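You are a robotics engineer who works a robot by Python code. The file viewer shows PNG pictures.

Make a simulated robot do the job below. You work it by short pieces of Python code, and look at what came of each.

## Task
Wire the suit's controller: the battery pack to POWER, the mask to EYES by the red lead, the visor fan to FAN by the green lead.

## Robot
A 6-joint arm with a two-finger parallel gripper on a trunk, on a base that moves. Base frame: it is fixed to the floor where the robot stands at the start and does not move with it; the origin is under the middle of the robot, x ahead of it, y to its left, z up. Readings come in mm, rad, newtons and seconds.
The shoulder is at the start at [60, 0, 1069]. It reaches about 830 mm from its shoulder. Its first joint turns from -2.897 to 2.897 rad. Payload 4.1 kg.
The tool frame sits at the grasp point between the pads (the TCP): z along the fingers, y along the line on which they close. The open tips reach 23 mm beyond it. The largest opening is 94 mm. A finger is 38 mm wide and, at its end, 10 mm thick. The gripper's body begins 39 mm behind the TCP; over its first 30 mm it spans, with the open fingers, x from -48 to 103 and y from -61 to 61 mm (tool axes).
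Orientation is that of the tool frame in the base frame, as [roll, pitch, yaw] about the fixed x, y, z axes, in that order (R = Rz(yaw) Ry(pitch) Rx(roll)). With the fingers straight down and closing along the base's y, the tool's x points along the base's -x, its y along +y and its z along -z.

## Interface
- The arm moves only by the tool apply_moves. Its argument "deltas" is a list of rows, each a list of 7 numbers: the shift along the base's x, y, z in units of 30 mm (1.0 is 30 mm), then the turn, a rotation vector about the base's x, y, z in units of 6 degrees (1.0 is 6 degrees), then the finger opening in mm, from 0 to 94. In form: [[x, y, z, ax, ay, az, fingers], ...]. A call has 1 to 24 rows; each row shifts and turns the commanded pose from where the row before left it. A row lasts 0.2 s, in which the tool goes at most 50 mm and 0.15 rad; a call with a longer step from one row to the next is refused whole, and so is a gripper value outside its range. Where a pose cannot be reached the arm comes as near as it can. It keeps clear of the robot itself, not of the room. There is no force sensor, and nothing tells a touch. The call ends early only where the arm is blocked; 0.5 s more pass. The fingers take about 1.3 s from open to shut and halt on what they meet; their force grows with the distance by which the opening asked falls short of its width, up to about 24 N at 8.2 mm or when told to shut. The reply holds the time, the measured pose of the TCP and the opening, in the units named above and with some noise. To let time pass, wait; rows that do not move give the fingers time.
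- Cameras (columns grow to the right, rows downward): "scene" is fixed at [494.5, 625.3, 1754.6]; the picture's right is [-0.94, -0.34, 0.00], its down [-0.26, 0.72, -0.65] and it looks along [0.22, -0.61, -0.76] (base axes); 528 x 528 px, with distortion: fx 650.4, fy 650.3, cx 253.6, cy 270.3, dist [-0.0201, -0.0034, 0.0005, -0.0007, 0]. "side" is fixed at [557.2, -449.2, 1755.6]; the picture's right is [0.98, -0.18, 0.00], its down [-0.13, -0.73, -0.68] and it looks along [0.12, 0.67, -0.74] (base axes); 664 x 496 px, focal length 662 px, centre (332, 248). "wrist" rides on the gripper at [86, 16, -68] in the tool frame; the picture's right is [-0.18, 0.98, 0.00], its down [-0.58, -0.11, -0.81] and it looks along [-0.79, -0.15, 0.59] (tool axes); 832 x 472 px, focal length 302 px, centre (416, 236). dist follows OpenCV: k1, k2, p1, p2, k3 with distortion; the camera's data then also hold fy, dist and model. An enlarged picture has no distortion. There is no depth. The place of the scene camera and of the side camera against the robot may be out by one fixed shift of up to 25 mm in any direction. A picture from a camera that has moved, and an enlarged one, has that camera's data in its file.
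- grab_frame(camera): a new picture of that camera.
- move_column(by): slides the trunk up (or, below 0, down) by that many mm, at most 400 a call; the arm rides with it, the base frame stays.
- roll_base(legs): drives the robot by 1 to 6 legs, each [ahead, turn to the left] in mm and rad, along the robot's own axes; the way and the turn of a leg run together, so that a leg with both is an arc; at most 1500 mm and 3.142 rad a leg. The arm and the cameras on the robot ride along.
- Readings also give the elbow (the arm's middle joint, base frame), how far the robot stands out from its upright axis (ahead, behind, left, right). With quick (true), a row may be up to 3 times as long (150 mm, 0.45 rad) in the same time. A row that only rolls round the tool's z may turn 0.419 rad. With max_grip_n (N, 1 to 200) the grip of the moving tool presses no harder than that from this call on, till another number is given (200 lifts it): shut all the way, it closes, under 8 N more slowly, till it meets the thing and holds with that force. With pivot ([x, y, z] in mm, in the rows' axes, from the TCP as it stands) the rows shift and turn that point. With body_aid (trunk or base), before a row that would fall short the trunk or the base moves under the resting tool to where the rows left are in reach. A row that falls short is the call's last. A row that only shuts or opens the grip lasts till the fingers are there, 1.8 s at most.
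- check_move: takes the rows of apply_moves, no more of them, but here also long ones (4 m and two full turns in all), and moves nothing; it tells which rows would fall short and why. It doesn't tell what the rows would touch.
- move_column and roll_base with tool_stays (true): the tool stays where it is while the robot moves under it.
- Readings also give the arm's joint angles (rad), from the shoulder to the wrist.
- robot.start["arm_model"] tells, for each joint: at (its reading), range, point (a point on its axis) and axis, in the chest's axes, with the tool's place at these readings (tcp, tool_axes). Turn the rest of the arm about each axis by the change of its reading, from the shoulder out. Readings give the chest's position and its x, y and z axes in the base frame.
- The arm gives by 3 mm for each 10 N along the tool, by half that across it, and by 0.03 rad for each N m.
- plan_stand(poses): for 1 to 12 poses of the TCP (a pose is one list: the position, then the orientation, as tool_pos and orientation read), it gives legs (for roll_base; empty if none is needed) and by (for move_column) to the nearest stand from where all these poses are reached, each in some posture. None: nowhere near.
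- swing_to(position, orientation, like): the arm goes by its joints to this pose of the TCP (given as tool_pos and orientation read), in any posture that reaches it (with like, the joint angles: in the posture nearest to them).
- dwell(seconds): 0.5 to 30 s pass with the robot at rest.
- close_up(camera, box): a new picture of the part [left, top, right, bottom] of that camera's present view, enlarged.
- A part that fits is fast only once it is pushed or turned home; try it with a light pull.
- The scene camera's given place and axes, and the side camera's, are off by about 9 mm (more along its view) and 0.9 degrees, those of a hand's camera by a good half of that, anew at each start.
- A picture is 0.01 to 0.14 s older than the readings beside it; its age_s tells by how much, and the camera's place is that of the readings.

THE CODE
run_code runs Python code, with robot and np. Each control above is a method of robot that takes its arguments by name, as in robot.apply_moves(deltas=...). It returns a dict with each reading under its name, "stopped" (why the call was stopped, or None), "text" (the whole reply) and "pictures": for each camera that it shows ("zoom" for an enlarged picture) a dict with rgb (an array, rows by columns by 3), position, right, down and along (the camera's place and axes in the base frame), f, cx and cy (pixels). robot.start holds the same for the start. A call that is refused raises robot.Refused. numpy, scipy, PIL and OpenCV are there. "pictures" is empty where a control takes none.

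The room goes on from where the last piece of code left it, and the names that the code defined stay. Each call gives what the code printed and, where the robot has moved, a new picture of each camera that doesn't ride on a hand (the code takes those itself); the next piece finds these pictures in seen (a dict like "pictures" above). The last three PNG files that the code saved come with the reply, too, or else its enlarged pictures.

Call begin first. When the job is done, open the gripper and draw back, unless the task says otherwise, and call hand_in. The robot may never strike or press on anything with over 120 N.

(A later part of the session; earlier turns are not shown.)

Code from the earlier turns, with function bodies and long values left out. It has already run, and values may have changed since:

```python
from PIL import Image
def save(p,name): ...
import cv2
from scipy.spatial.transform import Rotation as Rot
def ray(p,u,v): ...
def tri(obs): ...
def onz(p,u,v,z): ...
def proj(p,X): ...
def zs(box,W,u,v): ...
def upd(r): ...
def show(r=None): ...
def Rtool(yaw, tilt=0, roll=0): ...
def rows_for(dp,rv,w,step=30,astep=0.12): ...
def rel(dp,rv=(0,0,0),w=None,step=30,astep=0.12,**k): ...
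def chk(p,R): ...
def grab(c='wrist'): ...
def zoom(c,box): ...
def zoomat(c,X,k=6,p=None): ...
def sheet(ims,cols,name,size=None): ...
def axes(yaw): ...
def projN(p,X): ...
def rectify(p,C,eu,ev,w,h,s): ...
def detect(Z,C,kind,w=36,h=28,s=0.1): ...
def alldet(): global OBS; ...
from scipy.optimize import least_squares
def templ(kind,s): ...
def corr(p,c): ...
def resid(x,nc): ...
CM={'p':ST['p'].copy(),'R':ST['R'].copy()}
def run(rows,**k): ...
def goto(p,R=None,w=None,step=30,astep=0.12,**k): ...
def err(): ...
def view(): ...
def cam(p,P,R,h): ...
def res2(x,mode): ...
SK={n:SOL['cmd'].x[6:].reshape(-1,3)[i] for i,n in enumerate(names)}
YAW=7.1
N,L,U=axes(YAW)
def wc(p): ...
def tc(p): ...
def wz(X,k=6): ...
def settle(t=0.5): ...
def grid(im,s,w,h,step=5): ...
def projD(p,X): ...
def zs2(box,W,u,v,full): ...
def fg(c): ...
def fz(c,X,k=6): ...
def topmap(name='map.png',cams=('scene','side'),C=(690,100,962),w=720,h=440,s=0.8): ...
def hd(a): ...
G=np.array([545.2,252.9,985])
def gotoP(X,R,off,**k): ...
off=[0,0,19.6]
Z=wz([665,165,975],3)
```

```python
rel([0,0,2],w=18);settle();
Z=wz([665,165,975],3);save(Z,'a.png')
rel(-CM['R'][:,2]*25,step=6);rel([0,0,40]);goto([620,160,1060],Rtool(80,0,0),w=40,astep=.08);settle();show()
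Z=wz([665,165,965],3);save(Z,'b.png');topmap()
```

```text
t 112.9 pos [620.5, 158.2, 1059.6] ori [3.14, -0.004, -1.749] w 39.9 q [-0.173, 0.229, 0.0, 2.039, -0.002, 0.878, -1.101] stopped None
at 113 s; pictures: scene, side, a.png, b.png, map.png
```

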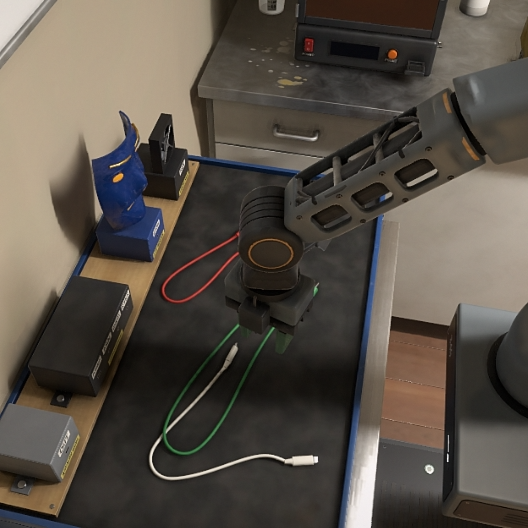

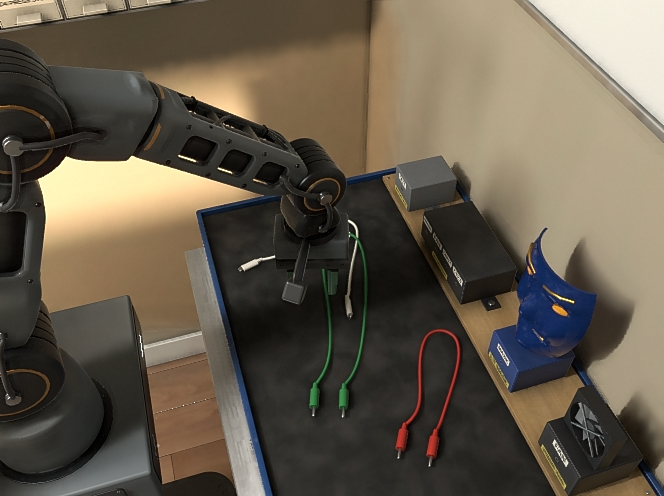

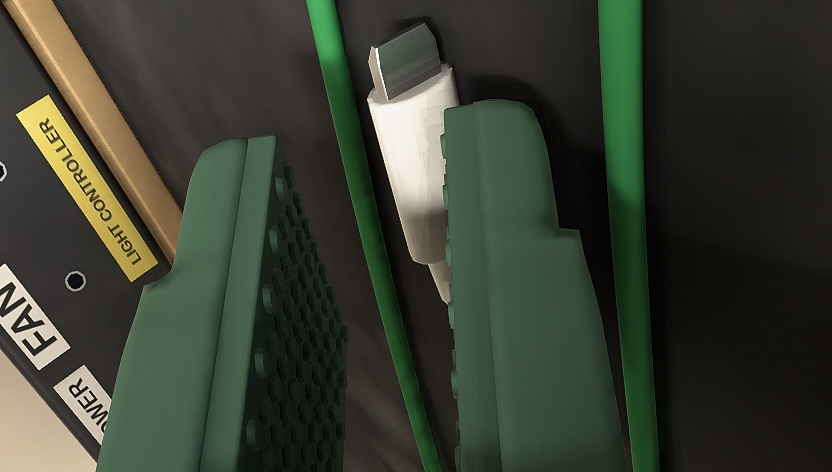

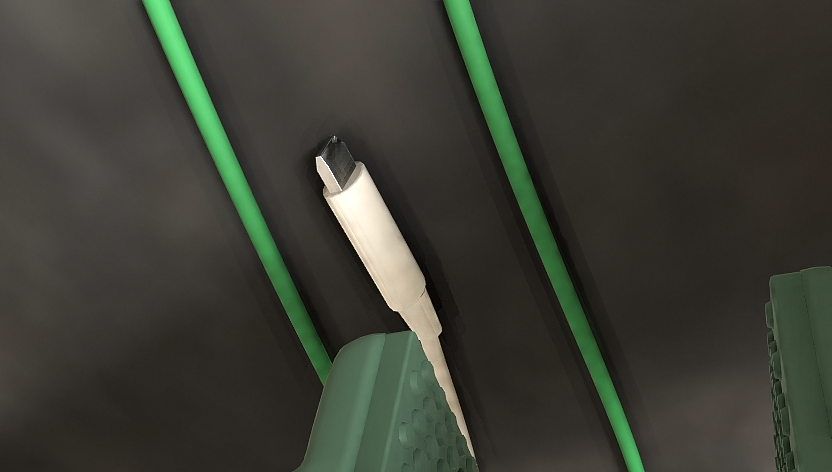

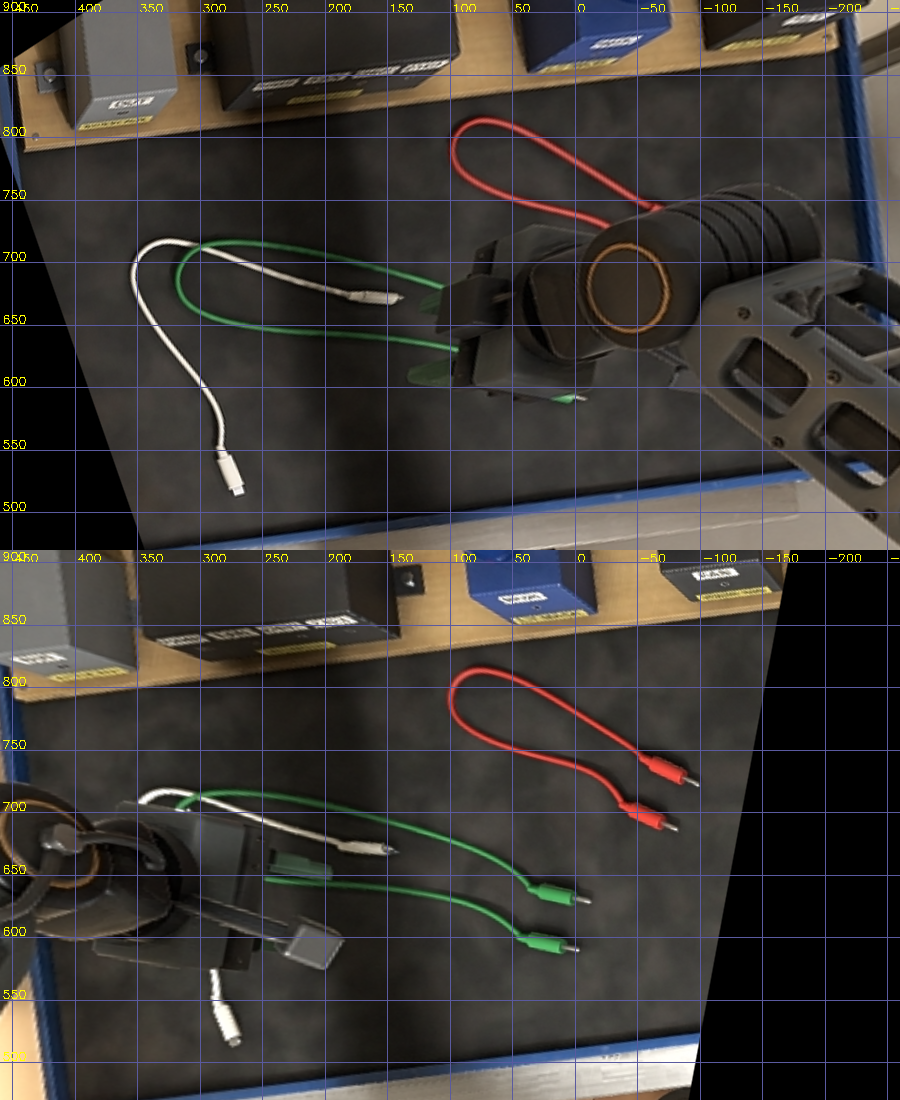

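```python
goto([570,250,1070],Rtool(150),w=28);settle()
Z1=wz([530,277,963],4);save(Z1,'a.png')
goto([537,280,1008],Rtool(199));settle();show()
Z2=wz([530,277,963],3.5);save(Z2,'b.png')
def topv(Z,C,a,w=60,h=30): return grid(rectify(Z,C,hd(a),hd(a-90),w,h,.0625),.0625,w,h)
sheet([topv(Z,[530,277,963.6],199) for Z in(Z1,Z2)],1,'c.png')
```

```text
t 118.4 pos [539.8, 277.8, 1006.6] ori [3.136, -0.003, 0.325] w 27.8 q [-0.56, 0.291, 0.0, 2.147, -0.009, 0.702, -2.78] stopped None
at 118 s; pictures: scene, side, a.png, b.png, c.png
```

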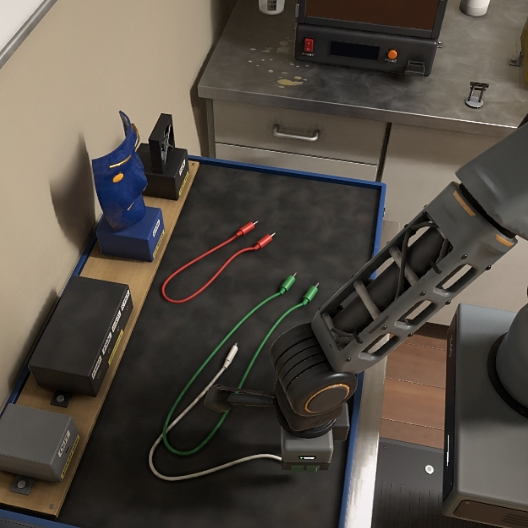

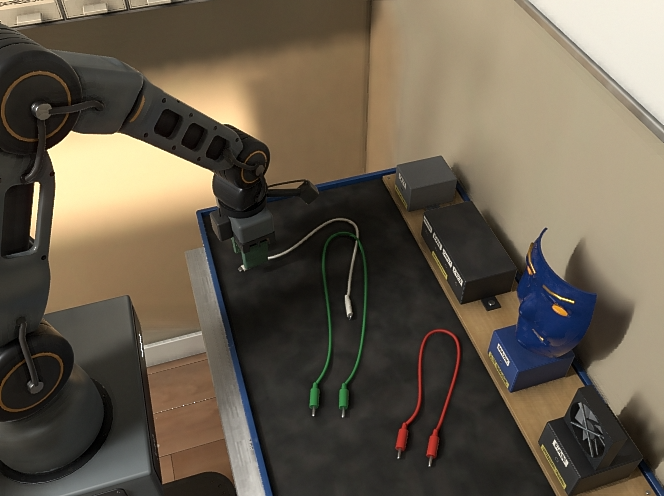

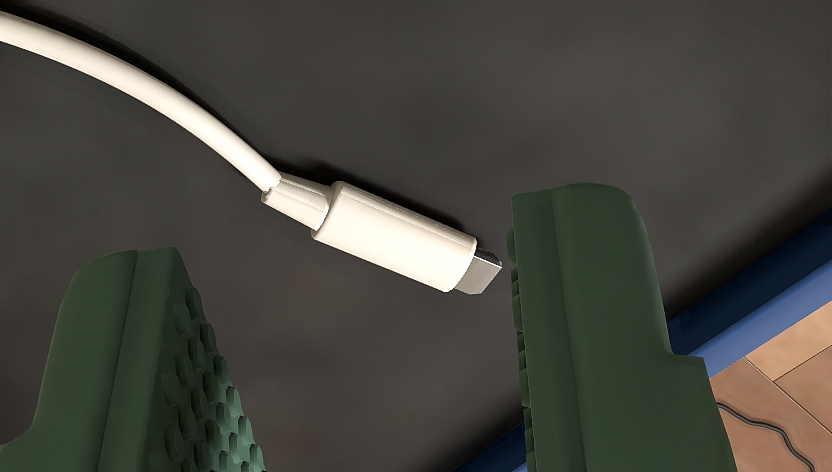

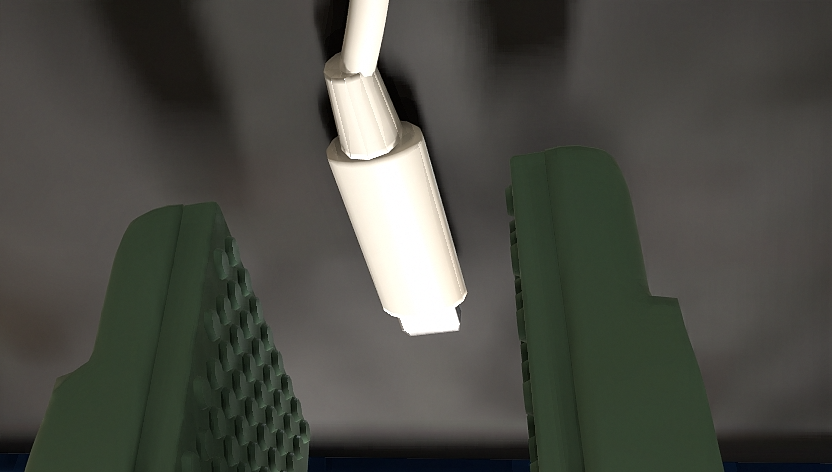

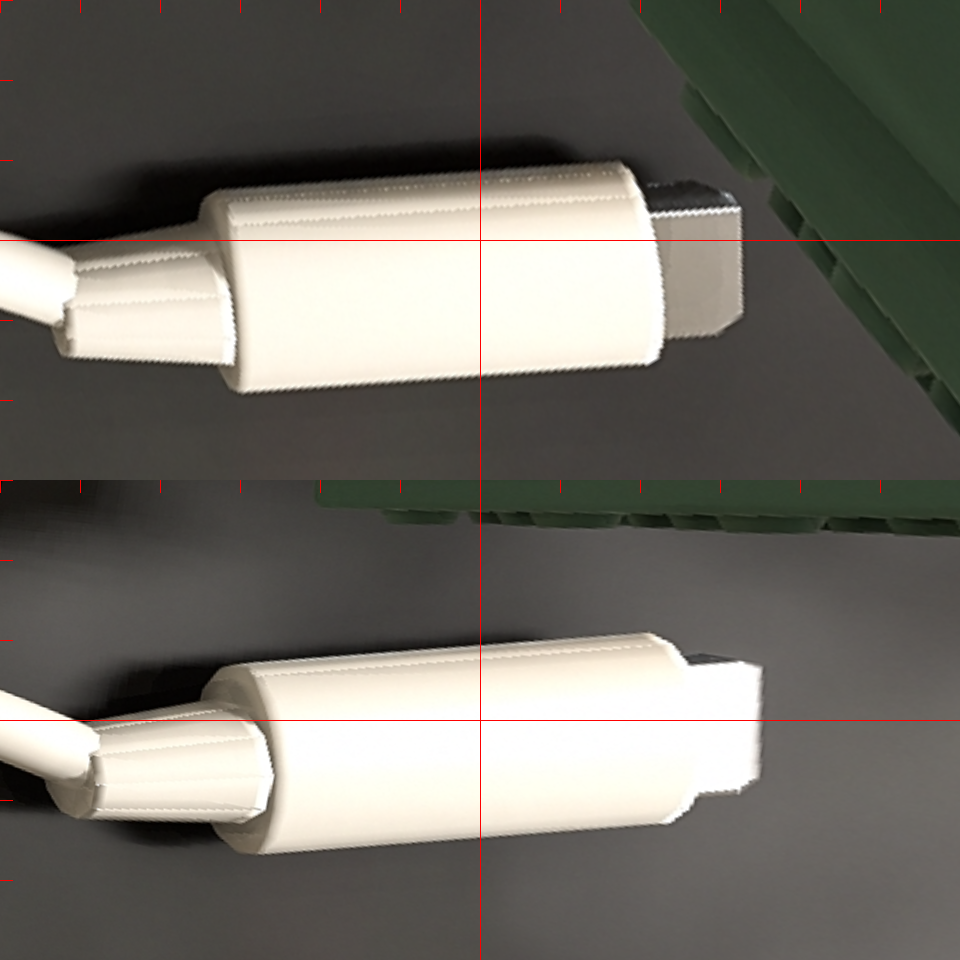

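```python
goto([560,270,1050],Rtool(199));goto([545,268,1030],Rtool(110));settle()
Z3=wz([528,276,964],5)
goto([520,268,1015],Rtool(22,10));settle()
Z4=wz([522,274,964],6)
sheet([Z3['rgb'],Z4['rgb']],1,'a.png')
```

```text
at 126 s; pictures: scene, side, a.png
```

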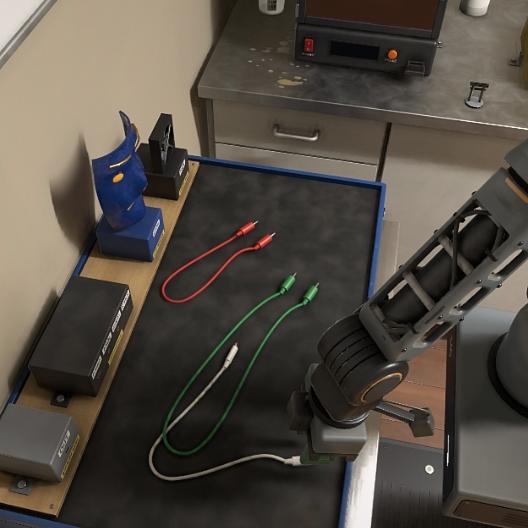

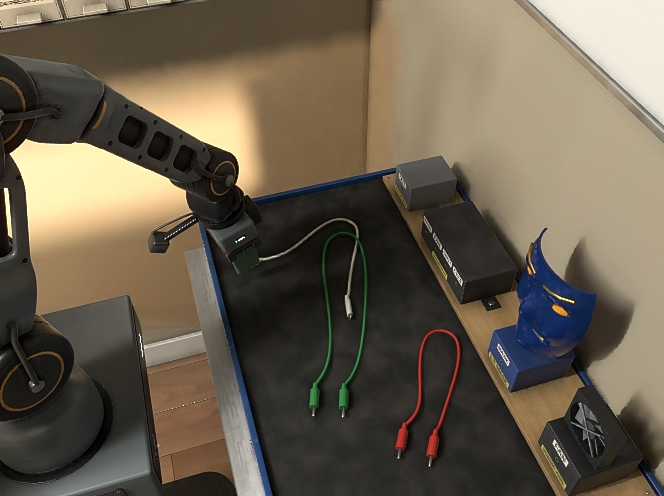

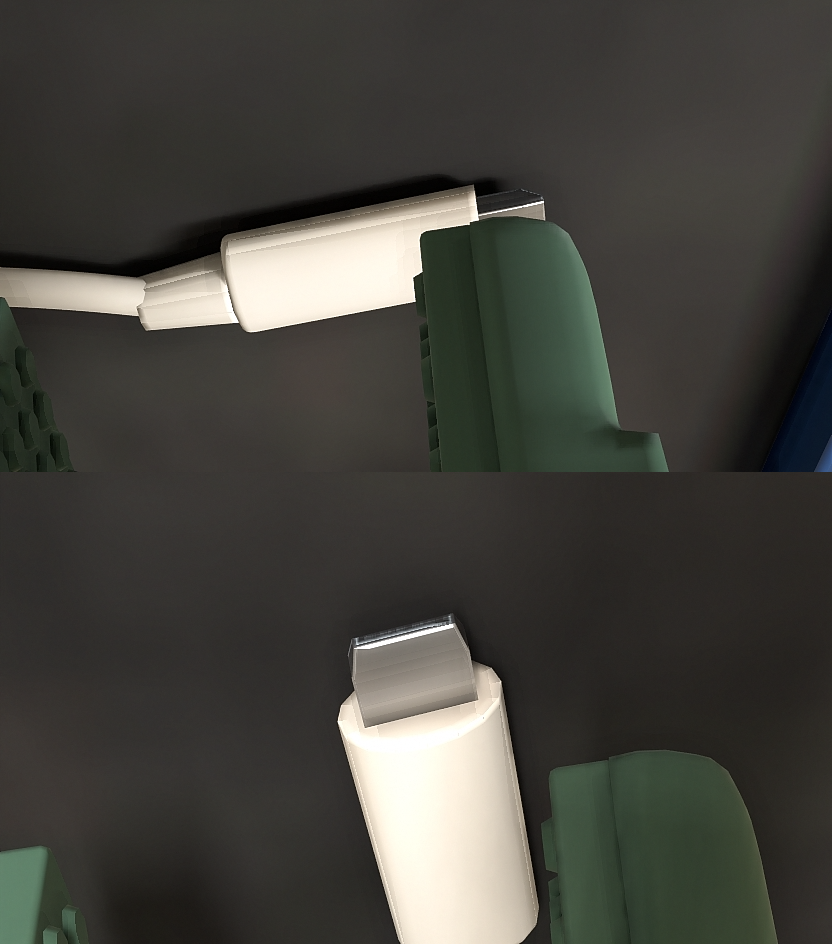

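```python
def PR(yaw,pitch,roll): return Rot.from_euler('xyz',[roll,-pitch,yaw],degrees=True).as_matrix()
def usb_lines():
    t=np.linspace(0,2*np.pi,25);Ls=[]
    for x in(-6.8,-32.8): Ls.append(np.c_[np.full(25,x),6.2*np.cos(t),3.8*np.sin(t)])
    for x,a,b in((0,3.55,.45),(-2,4.15,1.25),(-6.8,4.15,1.25)): Ls.append(np.array([[x,a,b],[x,-a,b],[x,-a,-b],[x,a,-b],[x,a,b]]))
    for sa in(-1,1):
        Ls.append(np.array([[-6.8,6.2*sa,0],[-32.8,6.2*sa,0]]))
        for sb in(-1,1): Ls.append(np.array([[0,3.55*sa,.45*sb],[-2,4.15*sa,1.25*sb],[-6.8,4.15*sa,1.25*sb]]))
    return Ls
def overlay(Z,T,R,lines,col=(255,0,0),im=None):
    im=np.asarray(Z['rgb']).astype(np.uint8).copy() if im is None else im
    for l in lines:
        u,v=projN(Z,l@R.T+T);cv2.polylines(im,[np.round((np.c_[u,v]-.5)*8).astype(np.int32)],False,col,1,cv2.LINE_AA,3)
    return im
def fitpose(obs,x0,wp=None):
    def f(x):
        R=PR(*x[3:6]);o=[]
        for Z,m,uv in obs:
            X=x[:3]+R@np.array(m,float);o+=list((proj(Z,X)-uv)*((X-Z['position'])@Z['along'])/Z['f'])
        if wp is not None:o+=list((x-np.array(x0))*wp)
        return np.array(o)
    s=least_squares(f,np.array(x0,float));print('fit',s.x,'res',s.fun.round(2));return s.x
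obs=[(Z4,(0,3.55,.45),(355,172)),(Z4,(0,-3.55,.45),(454,149)),(Z4,(-6.8,4.15,1.25),(365,255)),(Z4,(-6.8,-4.15,1.25),(478,228)),
(Z3,(-6.8,4.15,1.25),(478,210)),(Z3,(-6.8,4.15,-1.25),(477,197)),(Z3,(0,3.55,.45),(543,199)),(Z3,(-32.8,6.2,0),(224,250)),(Z2,(-32.8,0,3.8),(381,161))]
x=fitpose(obs,[514,271,964,203,0,10])
sheet([overlay(Z,x[:3],PR(*x[3:]),usb_lines()) for Z in(Z1,Z2,Z3,Z4)],2,'a.png')
```

```text
fit [515.54 271.79 963.34 200.33  -5.86  15.36] res [ 0.34  0.2   0.22 -0.34  0.31  0.66  0.02  0.1   0.29  0.15 -0.11 -0.53
  0.44 -0.48 -0.53 -0.49 -0.37  0.41]
at 126 s; pictures: a.png
```

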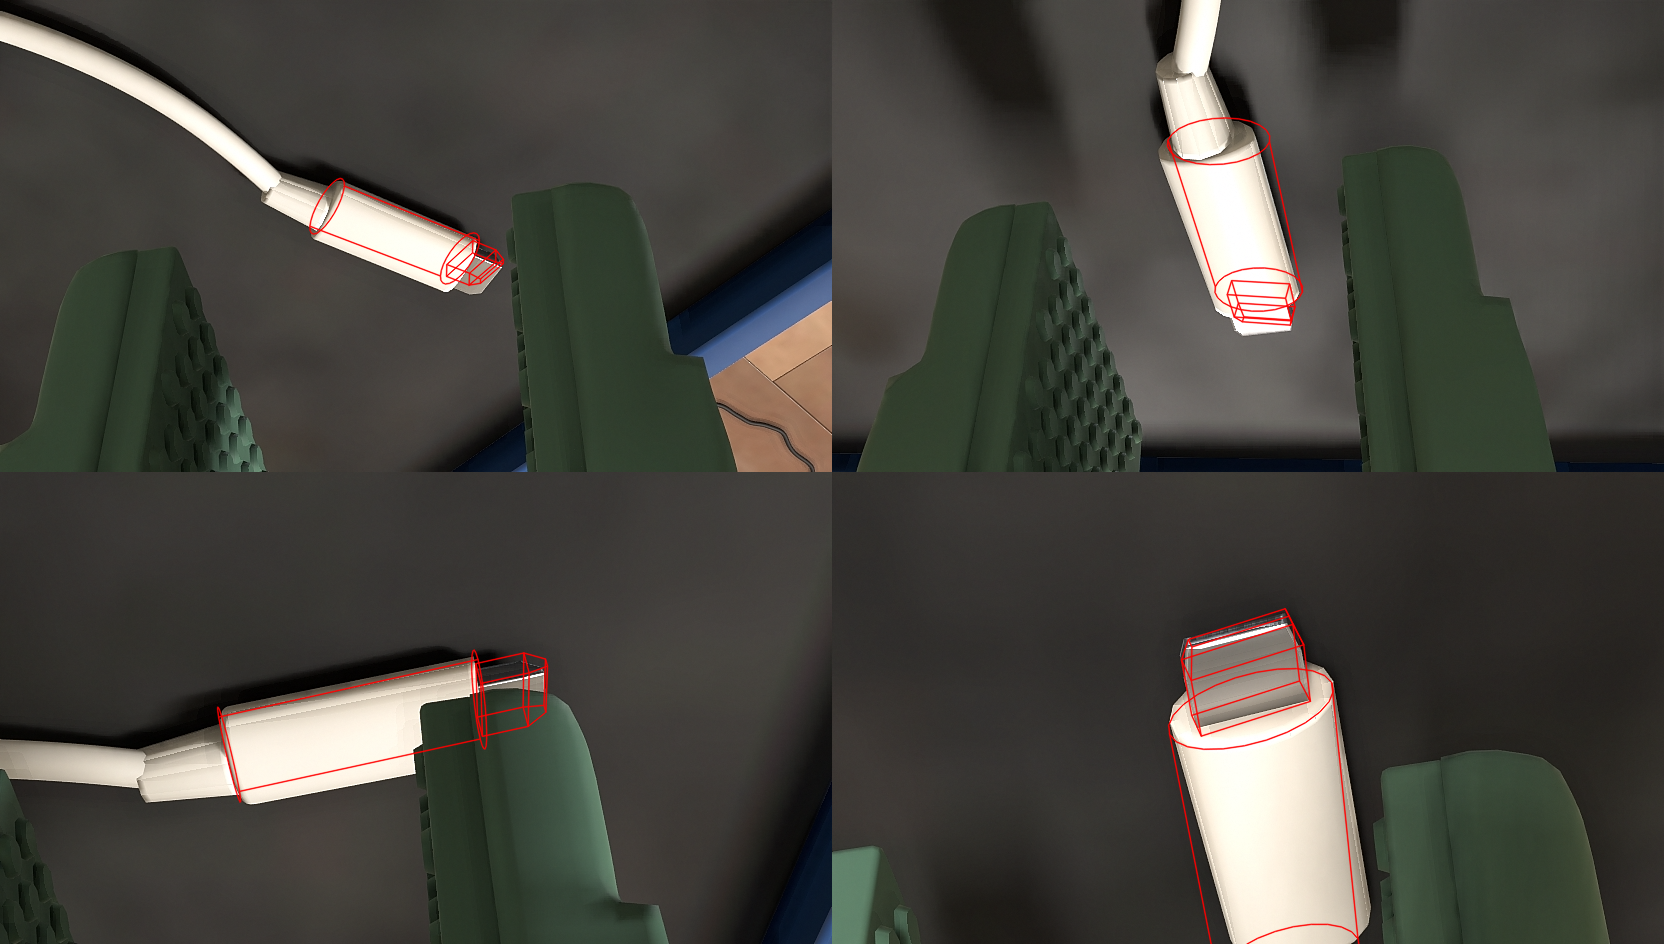

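```python
def pn(Z,a,b):
    n=np.cross(ray(Z,*a)[1],ray(Z,*b)[1]);return n/np.linalg.norm(n)
ns=[pn(Z4,(342,260),(396,455)),pn(Z4,(503,215),(538,425)),pn(Z2,(329,160),(383,305)),pn(Z2,(422,132),(466,292)),pn(Z3,(230,234),(470,185)),pn(Z3,(255,331),(414,302)),pn(Z1,(342,182),(472,236)),pn(Z1,(315,239),(444,291))]
a=np.linalg.svd(np.array(ns))[2][-1];a*=np.sign(a@hd(200));print(np.degrees(np.arctan2(a[1],a[0])),np.degrees(np.arcsin(a[2])),np.degrees(np.array(ns)@a))
def rollof(Z,p,q,a):
    e=np.cross(a,pn(Z,p,q));l=np.cross([0,0,1],a);e*=np.sign(e@l);e/=np.linalg.norm(e);return np.degrees(np.arcsin(e[2]))
print(rollof(Z4,(365,255),(478,228),a),rollof(Z4,(355,172),(454,149),a),rollof(Z2,(460,330),(411,335),a),rollof(Z1,(502,265),(482,292),a))
print(tri([(Z4,404.5,160.5),(Z2,435.5,332.5),(Z1,492,278.5)]))
print(tri([(Z4,355,172),(Z2,460,330),(Z1,502,265),(Z3,543,199)]))
```

```text
-156.870706396153 -0.10084894594754568 [ 0.09  0.03  0.23 -0.07  0.05 -0.42  0.39 -0.08]
5.060934162764369 4.108468164582925 6.1895284516591635 1.6214428847472768
(array([514.98, 271.7 , 964.74]), [0.33, 0.23, 0.44])
(array([516.6 , 268.59, 965.14]), [0.58, 0.42, 0.27, 0.52])
at 126 s; pictures: none, as the robot has not moved
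```

```python
T2=np.array([515.0,271.7,964.4]);G=T2-28.5*hd(203.1)
goto([535,275,1030],Rtool(110),w=24);goto([G[0],G[1],1020],Rtool(203.1));goto([G[0],G[1],992],step=10);goto([G[0],G[1],984.3],step=3);settle();show();print(err())
Z=wz(G,4);Image.fromarray(overlay(Z,T2,PR(203.1,0,5),usb_lines())).save('a.png')
Zs=fz('side',G);Zc=fz('scene',G);sheet([Zs['rgb'][:496,68:596],Zc['rgb'][:496]],2,'b.png')
```

```text
t 134.8 pos [542.4, 281.2, 985.5] ori [3.137, -0.003, 0.396] w 23.8 q [-0.559, 0.358, 0.0, 2.14, -0.009, 0.642, -2.852] stopped None
(array([ 1.19, -1.68,  1.2 ]), array([-0.18, -0.26, -0.41]))
at 135 s; pictures: scene, side, a.png, b.png
```

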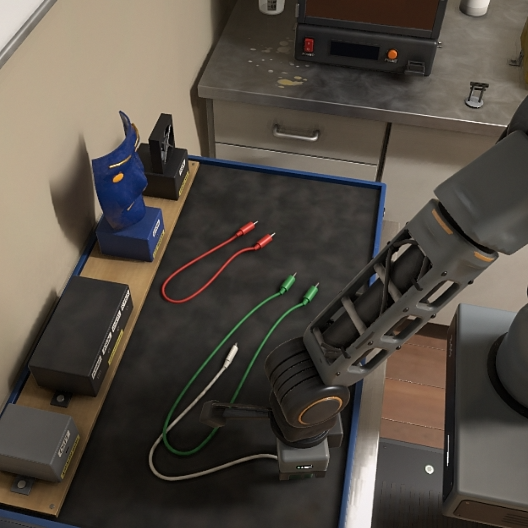

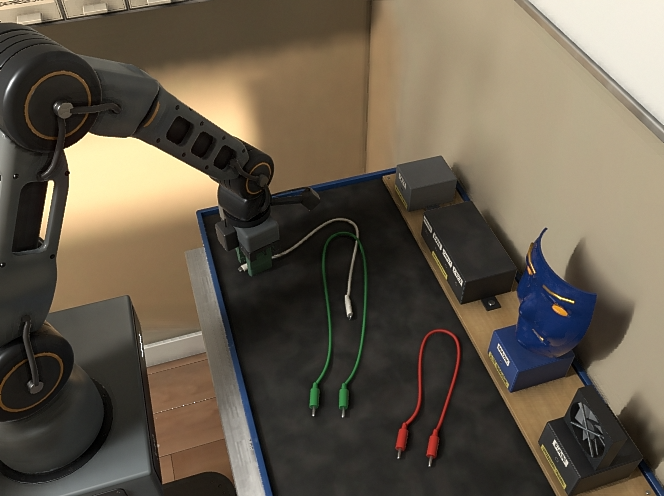

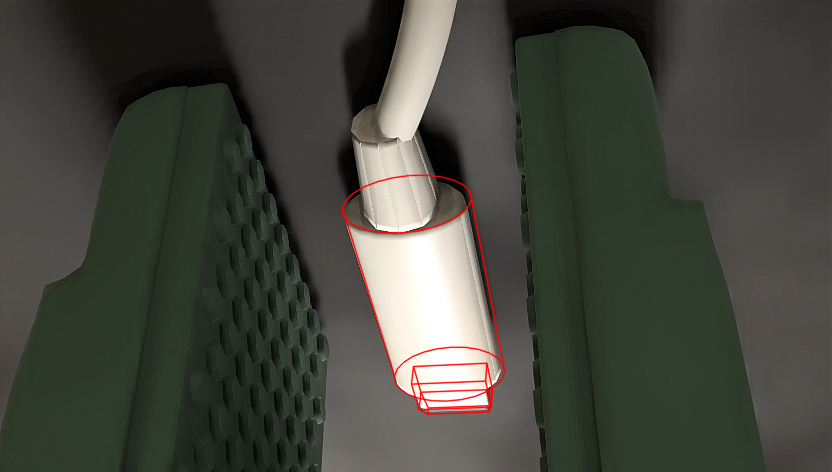

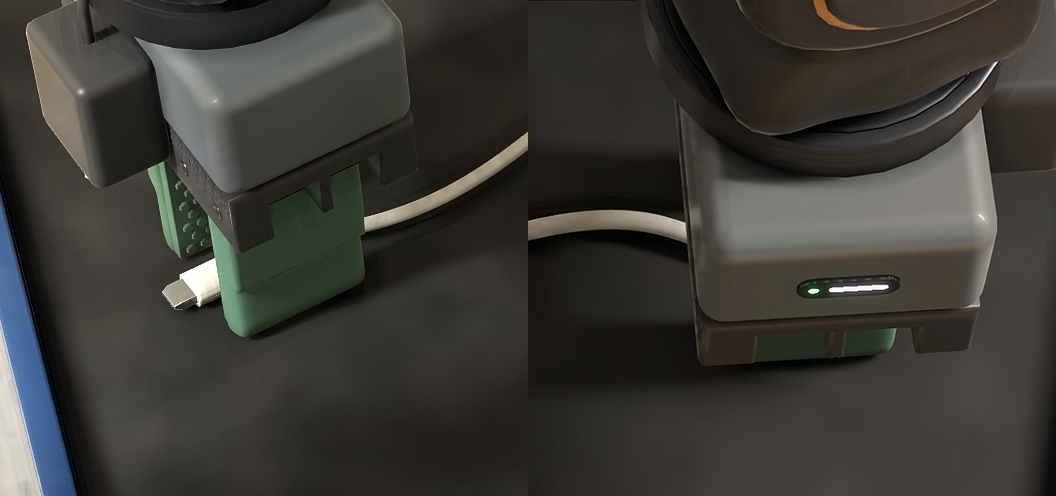

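```python
rel([0,0,0],w=0,max_grip_n=7);settle();show()
Za=wz(G,4)
rel([0,0,0],w=0,max_grip_n=22);settle();show()
rel([6,3,30],step=8);settle();show()
Zb=wz(CM['p']+[0,0,-20],4)
Tt=np.array([-28.5,0,19.9]);Rp=np.diag([-1.,1,-1])
sheet([overlay(Za,T2,PR(203.1,0,0),usb_lines()),overlay(Zb,CM['p']+CM['R']@Tt,CM['R']@Rp,usb_lines())],1,'a.png')
Zs=fz('side',CM['p']+CM['R']@Tt);save(Zs,'b.png')
```

```text
t 136.9 pos [543.1, 281.5, 984.4] ori [3.138, -0.004, 0.404] w 11.2 q [-0.557, 0.358, 0.0, 2.14, -0.01, 0.641, -2.859] stopped None
t 138.1 pos [543.0, 281.6, 984.4] ori [3.138, -0.004, 0.404] w 10.4 q [-0.557, 0.358, 0.0, 2.14, -0.01, 0.641, -2.859] stopped None
t 139.9 pos [547.0, 283.5, 1014.2] ori [3.138, -0.004, 0.404] w 10.4 q [-0.555, 0.304, 0.0, 2.103, -0.009, 0.733, -2.862] stopped None
at 140 s; pictures: scene, side, a.png, b.png
```

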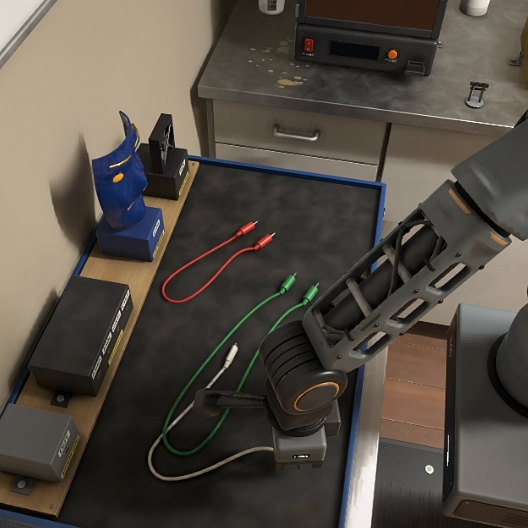

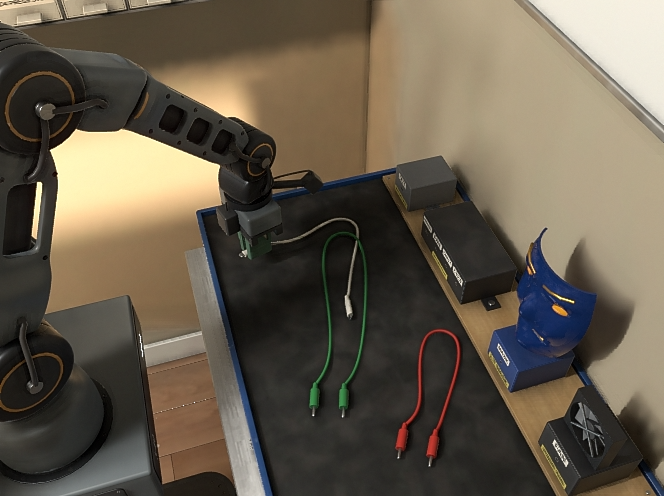

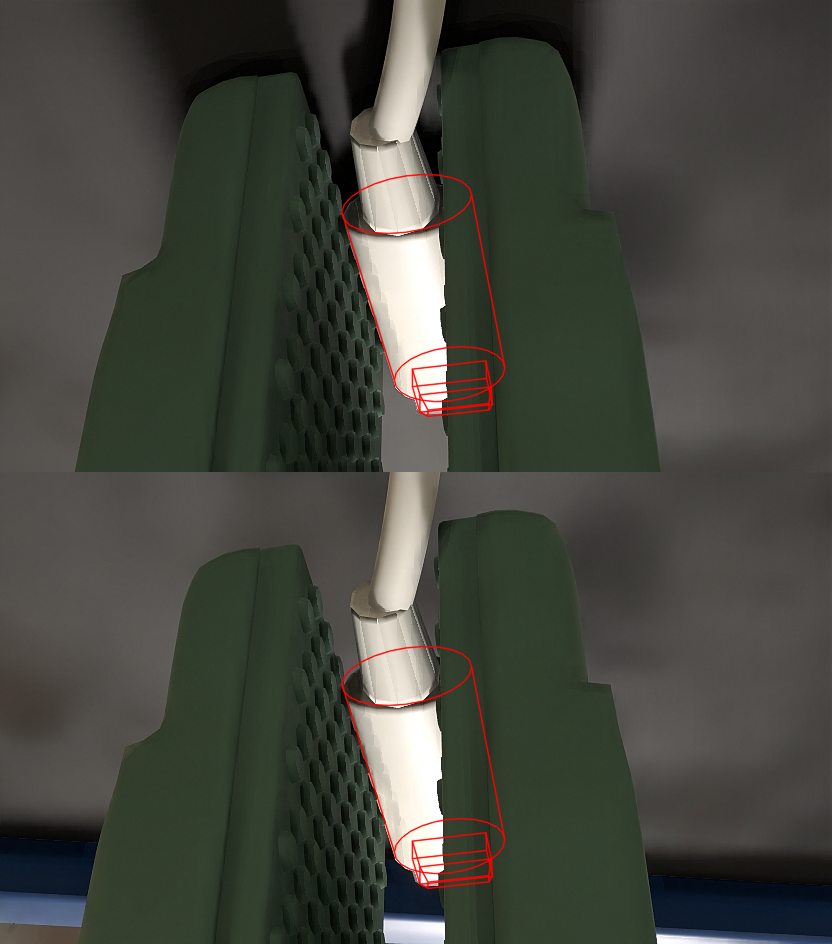

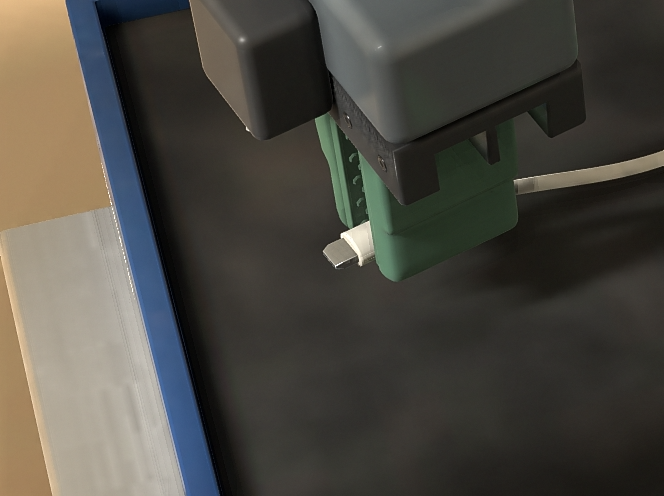

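```python
for P,y in(([565,325,1025],165),([610,360,1030],120),([670,372,1030],65)):
    goto(P,Rtool(y),step=15,astep=.1)
gotoP(SK['OUT']-35*N,Rtool(YAW),Tt,step=15,astep=.1);settle();show();print(err())
Z=wz(CM['p']+CM['R']@Tt,4);Image.fromarray(overlay(Z,CM['p']+CM['R']@Tt,CM['R']@Rp,usb_lines())).save('a.png');topmap()
Zs=fz('side',SK['OUT']-20*N);Zc=fz('scene',SK['OUT']-20*N);sheet([Zs['rgb'][:496,68:596],Zc['rgb'][:496]],2,'b.png')
```

```text
t 149.2 pos [742.3, 363.0, 1015.3] ori [-3.141, 0.002, -3.018] w 10.4 q [-0.452, 0.881, 0.0, 1.119, -0.002, 1.14, 0.452] stopped None
(array([ 0.36, -1.91, -0.62]), array([-0.02, -0.12, -0.02]))
at 149 s; pictures: scene, side, a.png, map.png, b.png
```

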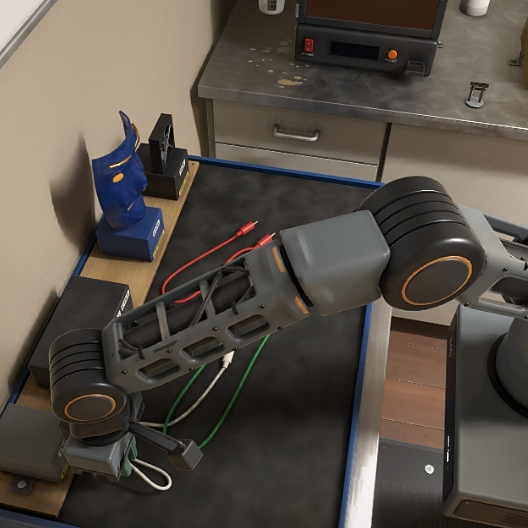

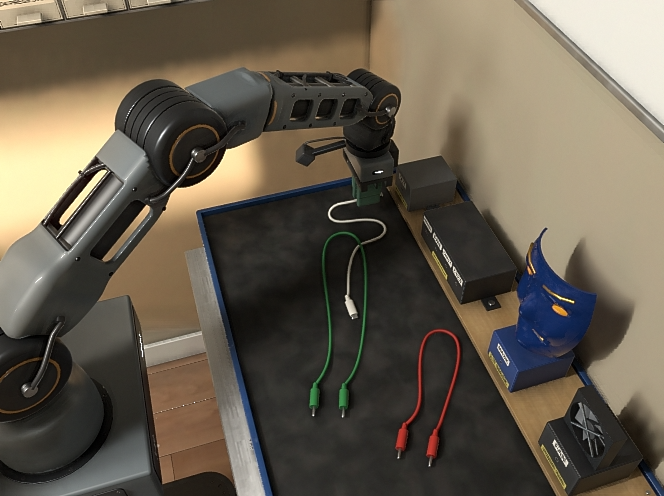

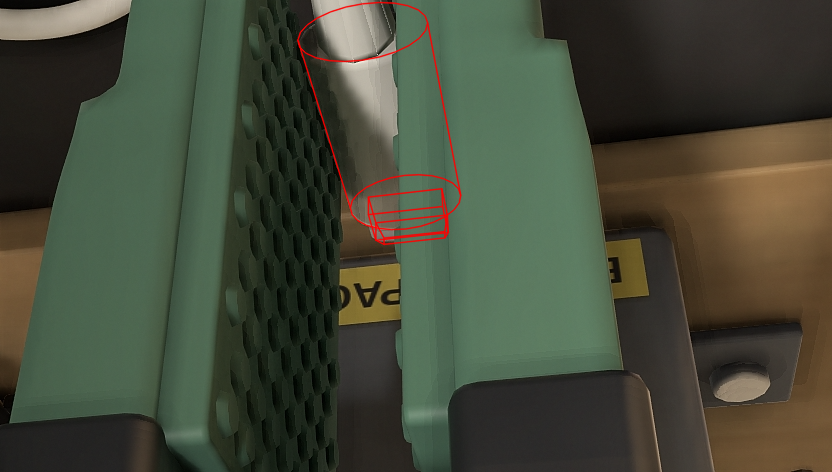

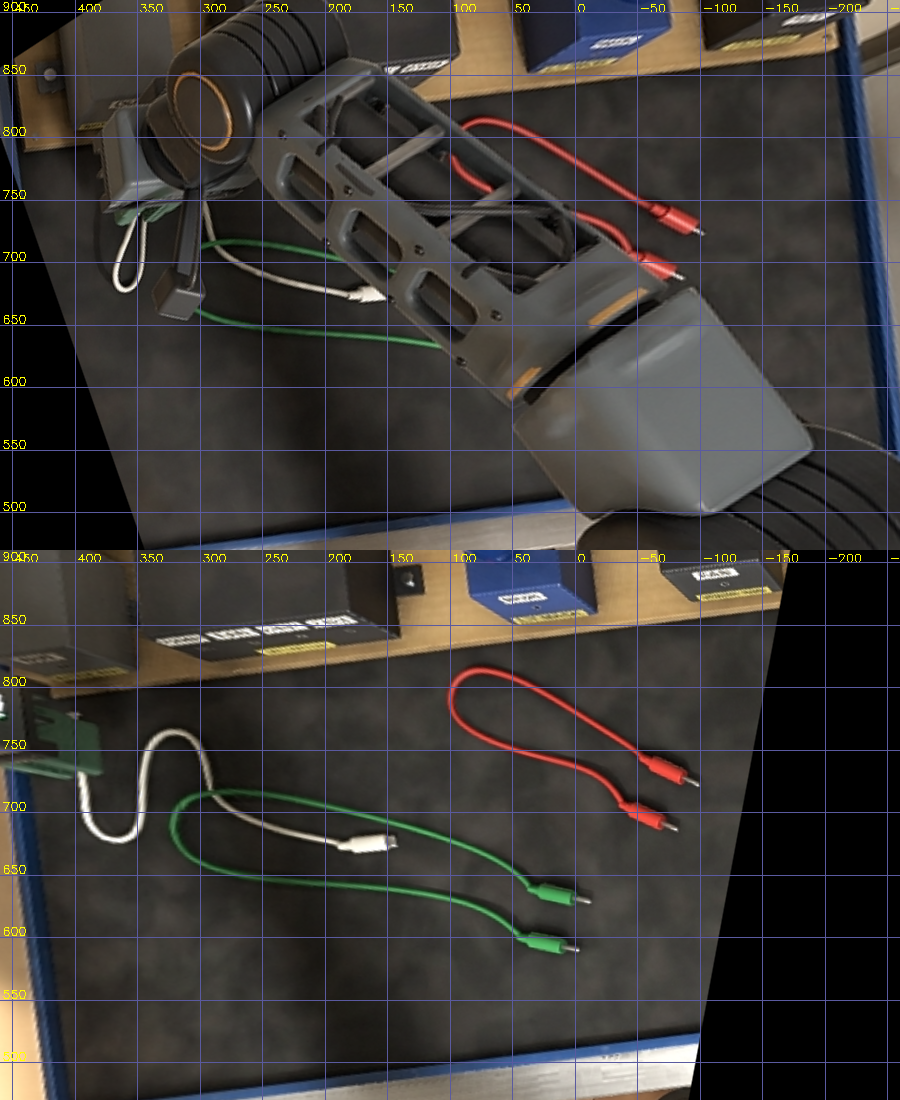

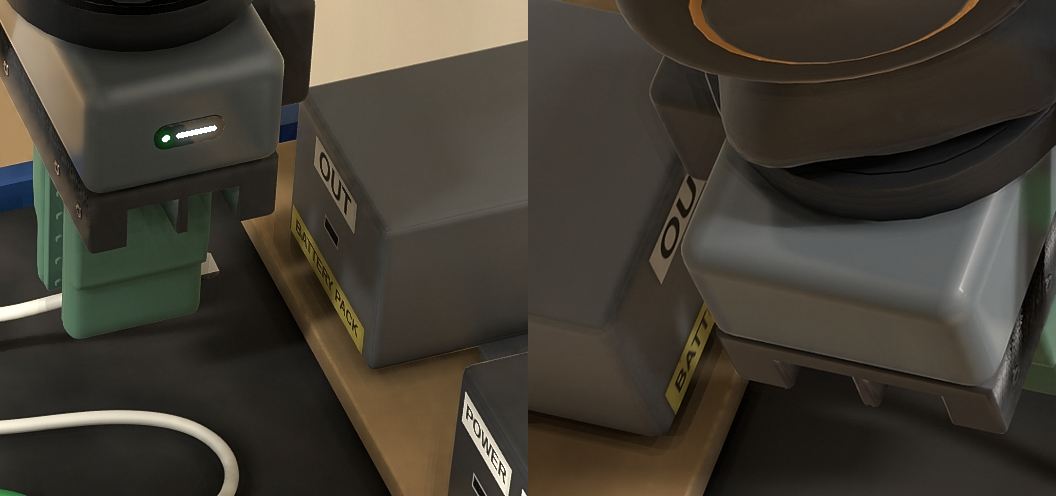

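```python
def sock_lines(n):
    if n in('OUT','POWER'):
        return [np.array([[0,a,b],[0,-a,b],[0,-a,-b],[0,a,-b],[0,a,b]]) for a,b in((5.35,2.45),)]
    t=np.linspace(0,2*np.pi,25);return [np.c_[np.zeros(25),3.0*np.cos(t),3.0*np.sin(t)]]
def crop(im,Z,X,half,out=600):
    u,v=proj(Z,X);k=out/2/half
    M=np.array([[k,0,out/2-k*(u-.5)-.5],[0,k,out/2-k*(v-.5)-.5]])
    q=dict(Z);q['f']=Z['f']*k;q['cx']=(Z['cx']-u)*k+out/2;q['cy']=(Z['cy']-v)*k+out/2
    q['rgb']=cv2.warpAffine(np.asarray(im).astype(np.uint8),M,(out,out),flags=cv2.INTER_CUBIC);return q
def gain(im,g=1): 
    return (255*(np.asarray(im)/255.)**(1/g)).astype(np.uint8)
LAST={}
def look(n,Tt,Rp,lines,cams=('wrist','side'),mm=14,g=1.4,name='a.png'):
    T=CM['p']+CM['R']@Tt;R=CM['R']@Rp;top=[];bot=[]
    for c in cams:
        X=(T+SK[n])/2
        Z=wz(X,6) if c=='wrist' else fz(c,X,6)
        half=mm*Z['f']/((X-Z['position'])@Z['along'])
        q=crop(gain(Z['rgb'],g),Z,X,half,520);LAST[c]=q
        im=overlay(q,T,R,lines);im=overlay(q,SK[n],PR(YAW,0,0),sock_lines(n),(0,255,255),im)
        top.append(q['rgb']);bot.append(im)
    sheet(top+bot,len(cams),name)
gotoP(SK['OUT']-5*N,Rtool(YAW),Tt,step=6);settle();show();print(err())
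look('OUT',Tt,Rp,usb_lines())
```

```text
t 151.0 pos [771.4, 367.4, 1015.8] ori [-3.141, 0.002, -3.018] w 10.4 q [-0.431, 0.997, 0.0, 0.908, -0.002, 1.236, 0.431] stopped None
(array([-0.31, -1.22, -0.12]), array([-0.02, -0.12, -0.02]))
at 151 s; pictures: scene, side, a.png
```

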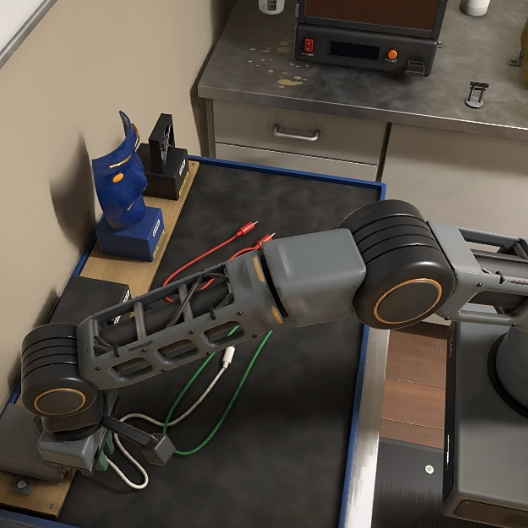

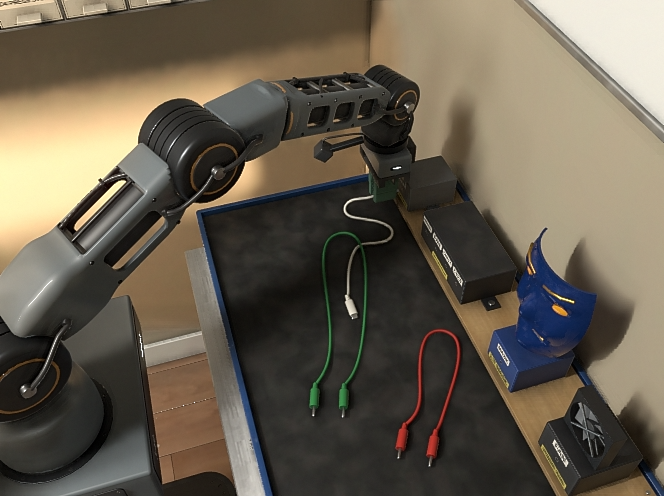

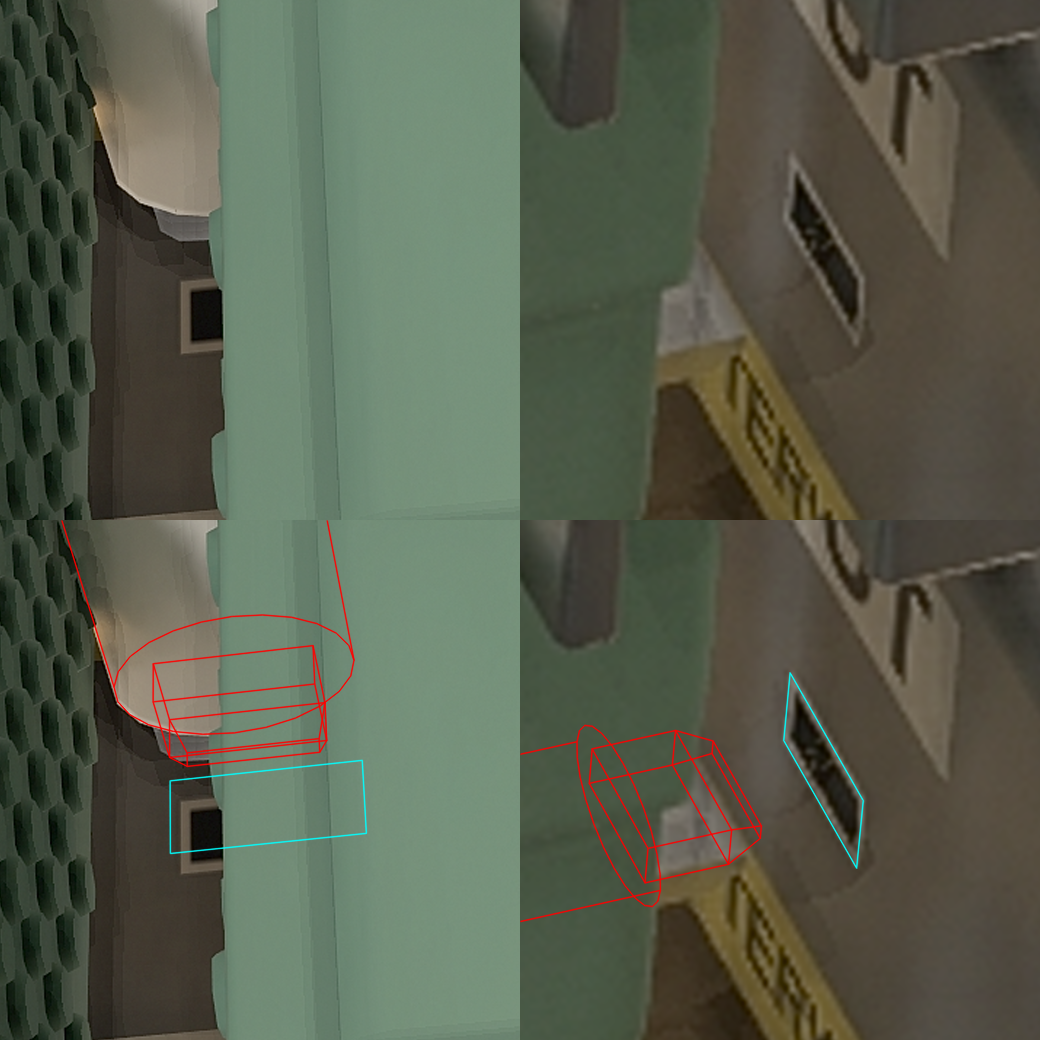

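```python
def solveD(n,disp):
    # disp: cam -> (plug actual - overlay) - (socket actual - overlay) in px of LAST[cam]
    A=[];b=[]
    for c,d in disp.items():
        q=LAST[c];J=np.array([proj(q,SK[n]+e)-proj(q,SK[n]) for e in(N,L,U)]).T
        A+=list(J);b+=list(d)
    D=np.linalg.lstsq(np.array(A),np.array(b,float),rcond=None)[0];print('plug is off by N,L,U',D,'res px',np.array(A)@D-b);return D
D=solveD('OUT',{'wrist':(-11,-25),'side':(-13,28)})
rel(3.5*N-D[1]*L-D[2]*U);settle();show()
look('OUT',Tt,Rp,usb_lines(),mm=10)
```

```text
plug is off by N,L,U [-0.82 -0.5  -1.26] res px [-0.87 -1.39  0.65 -1.47]
t 152.0 pos [776.2, 367.4, 1017.3] ori [-3.141, 0.002, -3.018] w 10.4 q [-0.429, 1.014, 0.0, 0.871, -0.002, 1.253, 0.428] stopped None
at 152 s; pictures: scene, side, a.png
```

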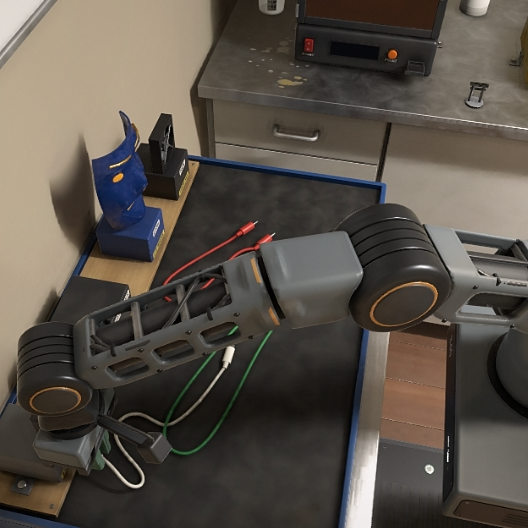

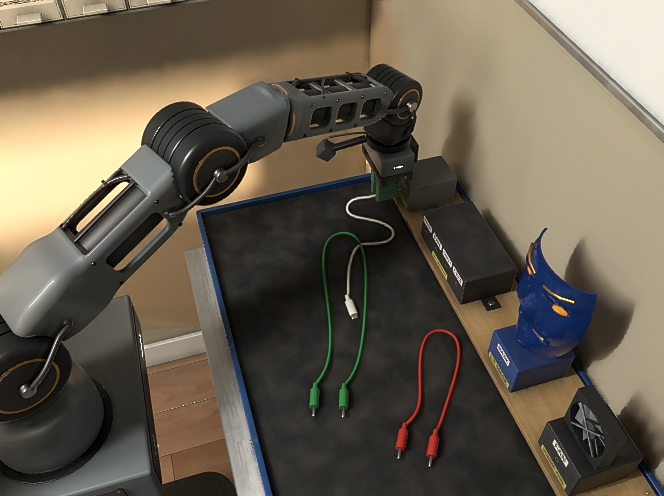

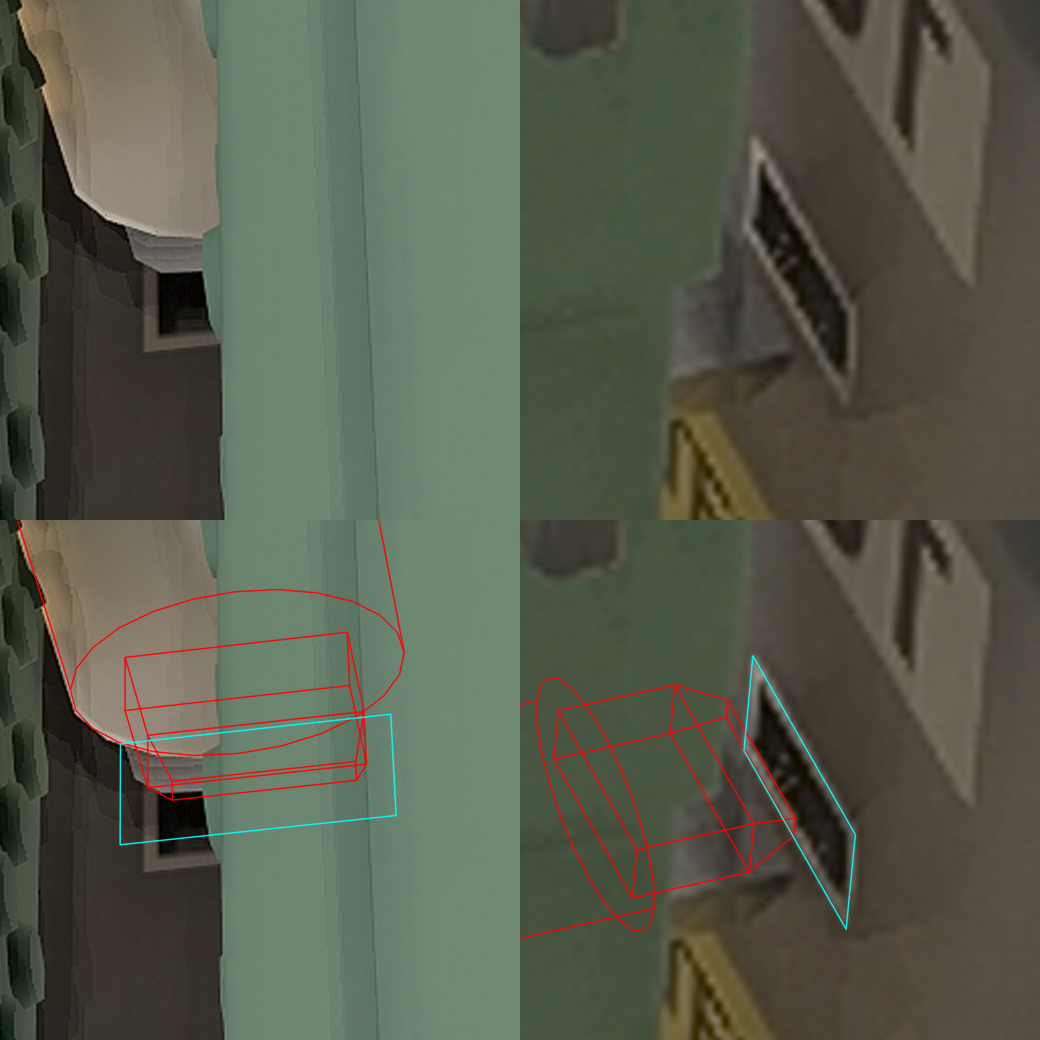

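```python
D=solveD('OUT',{'wrist':(-32,-30),'side':(-4,48)})
print('now rel. socket',np.array([N,L,U])@(CM['p']+CM['R']@Tt-SK['OUT'])+D)
Rp=np.diag([-1.,1,-1])@PR(0,0,5)
T=CM['p']+CM['R']@Tt
gotoP(T-2*N+0.7*L+0.3*U,Rtool(YAW,0,-5),Tt,astep=.03);rel(2*N);settle();show()
look('OUT',Tt,Rp,usb_lines(),mm=10)
```

```text
plug is off by N,L,U [-0.51 -1.17 -1.28] res px [-0.59 -0.97  0.48 -1.01]
now rel. socket [-2.01 -0.67 -0.02]
t 154.1 pos [775.6, 369.3, 1016.1] ori [-3.057, 0.0, -3.02] w 10.4 q [-0.454, 1.054, 0.0, 0.799, -0.08, 1.325, 0.473] stopped None
at 154 s; pictures: scene, side, a.png
```

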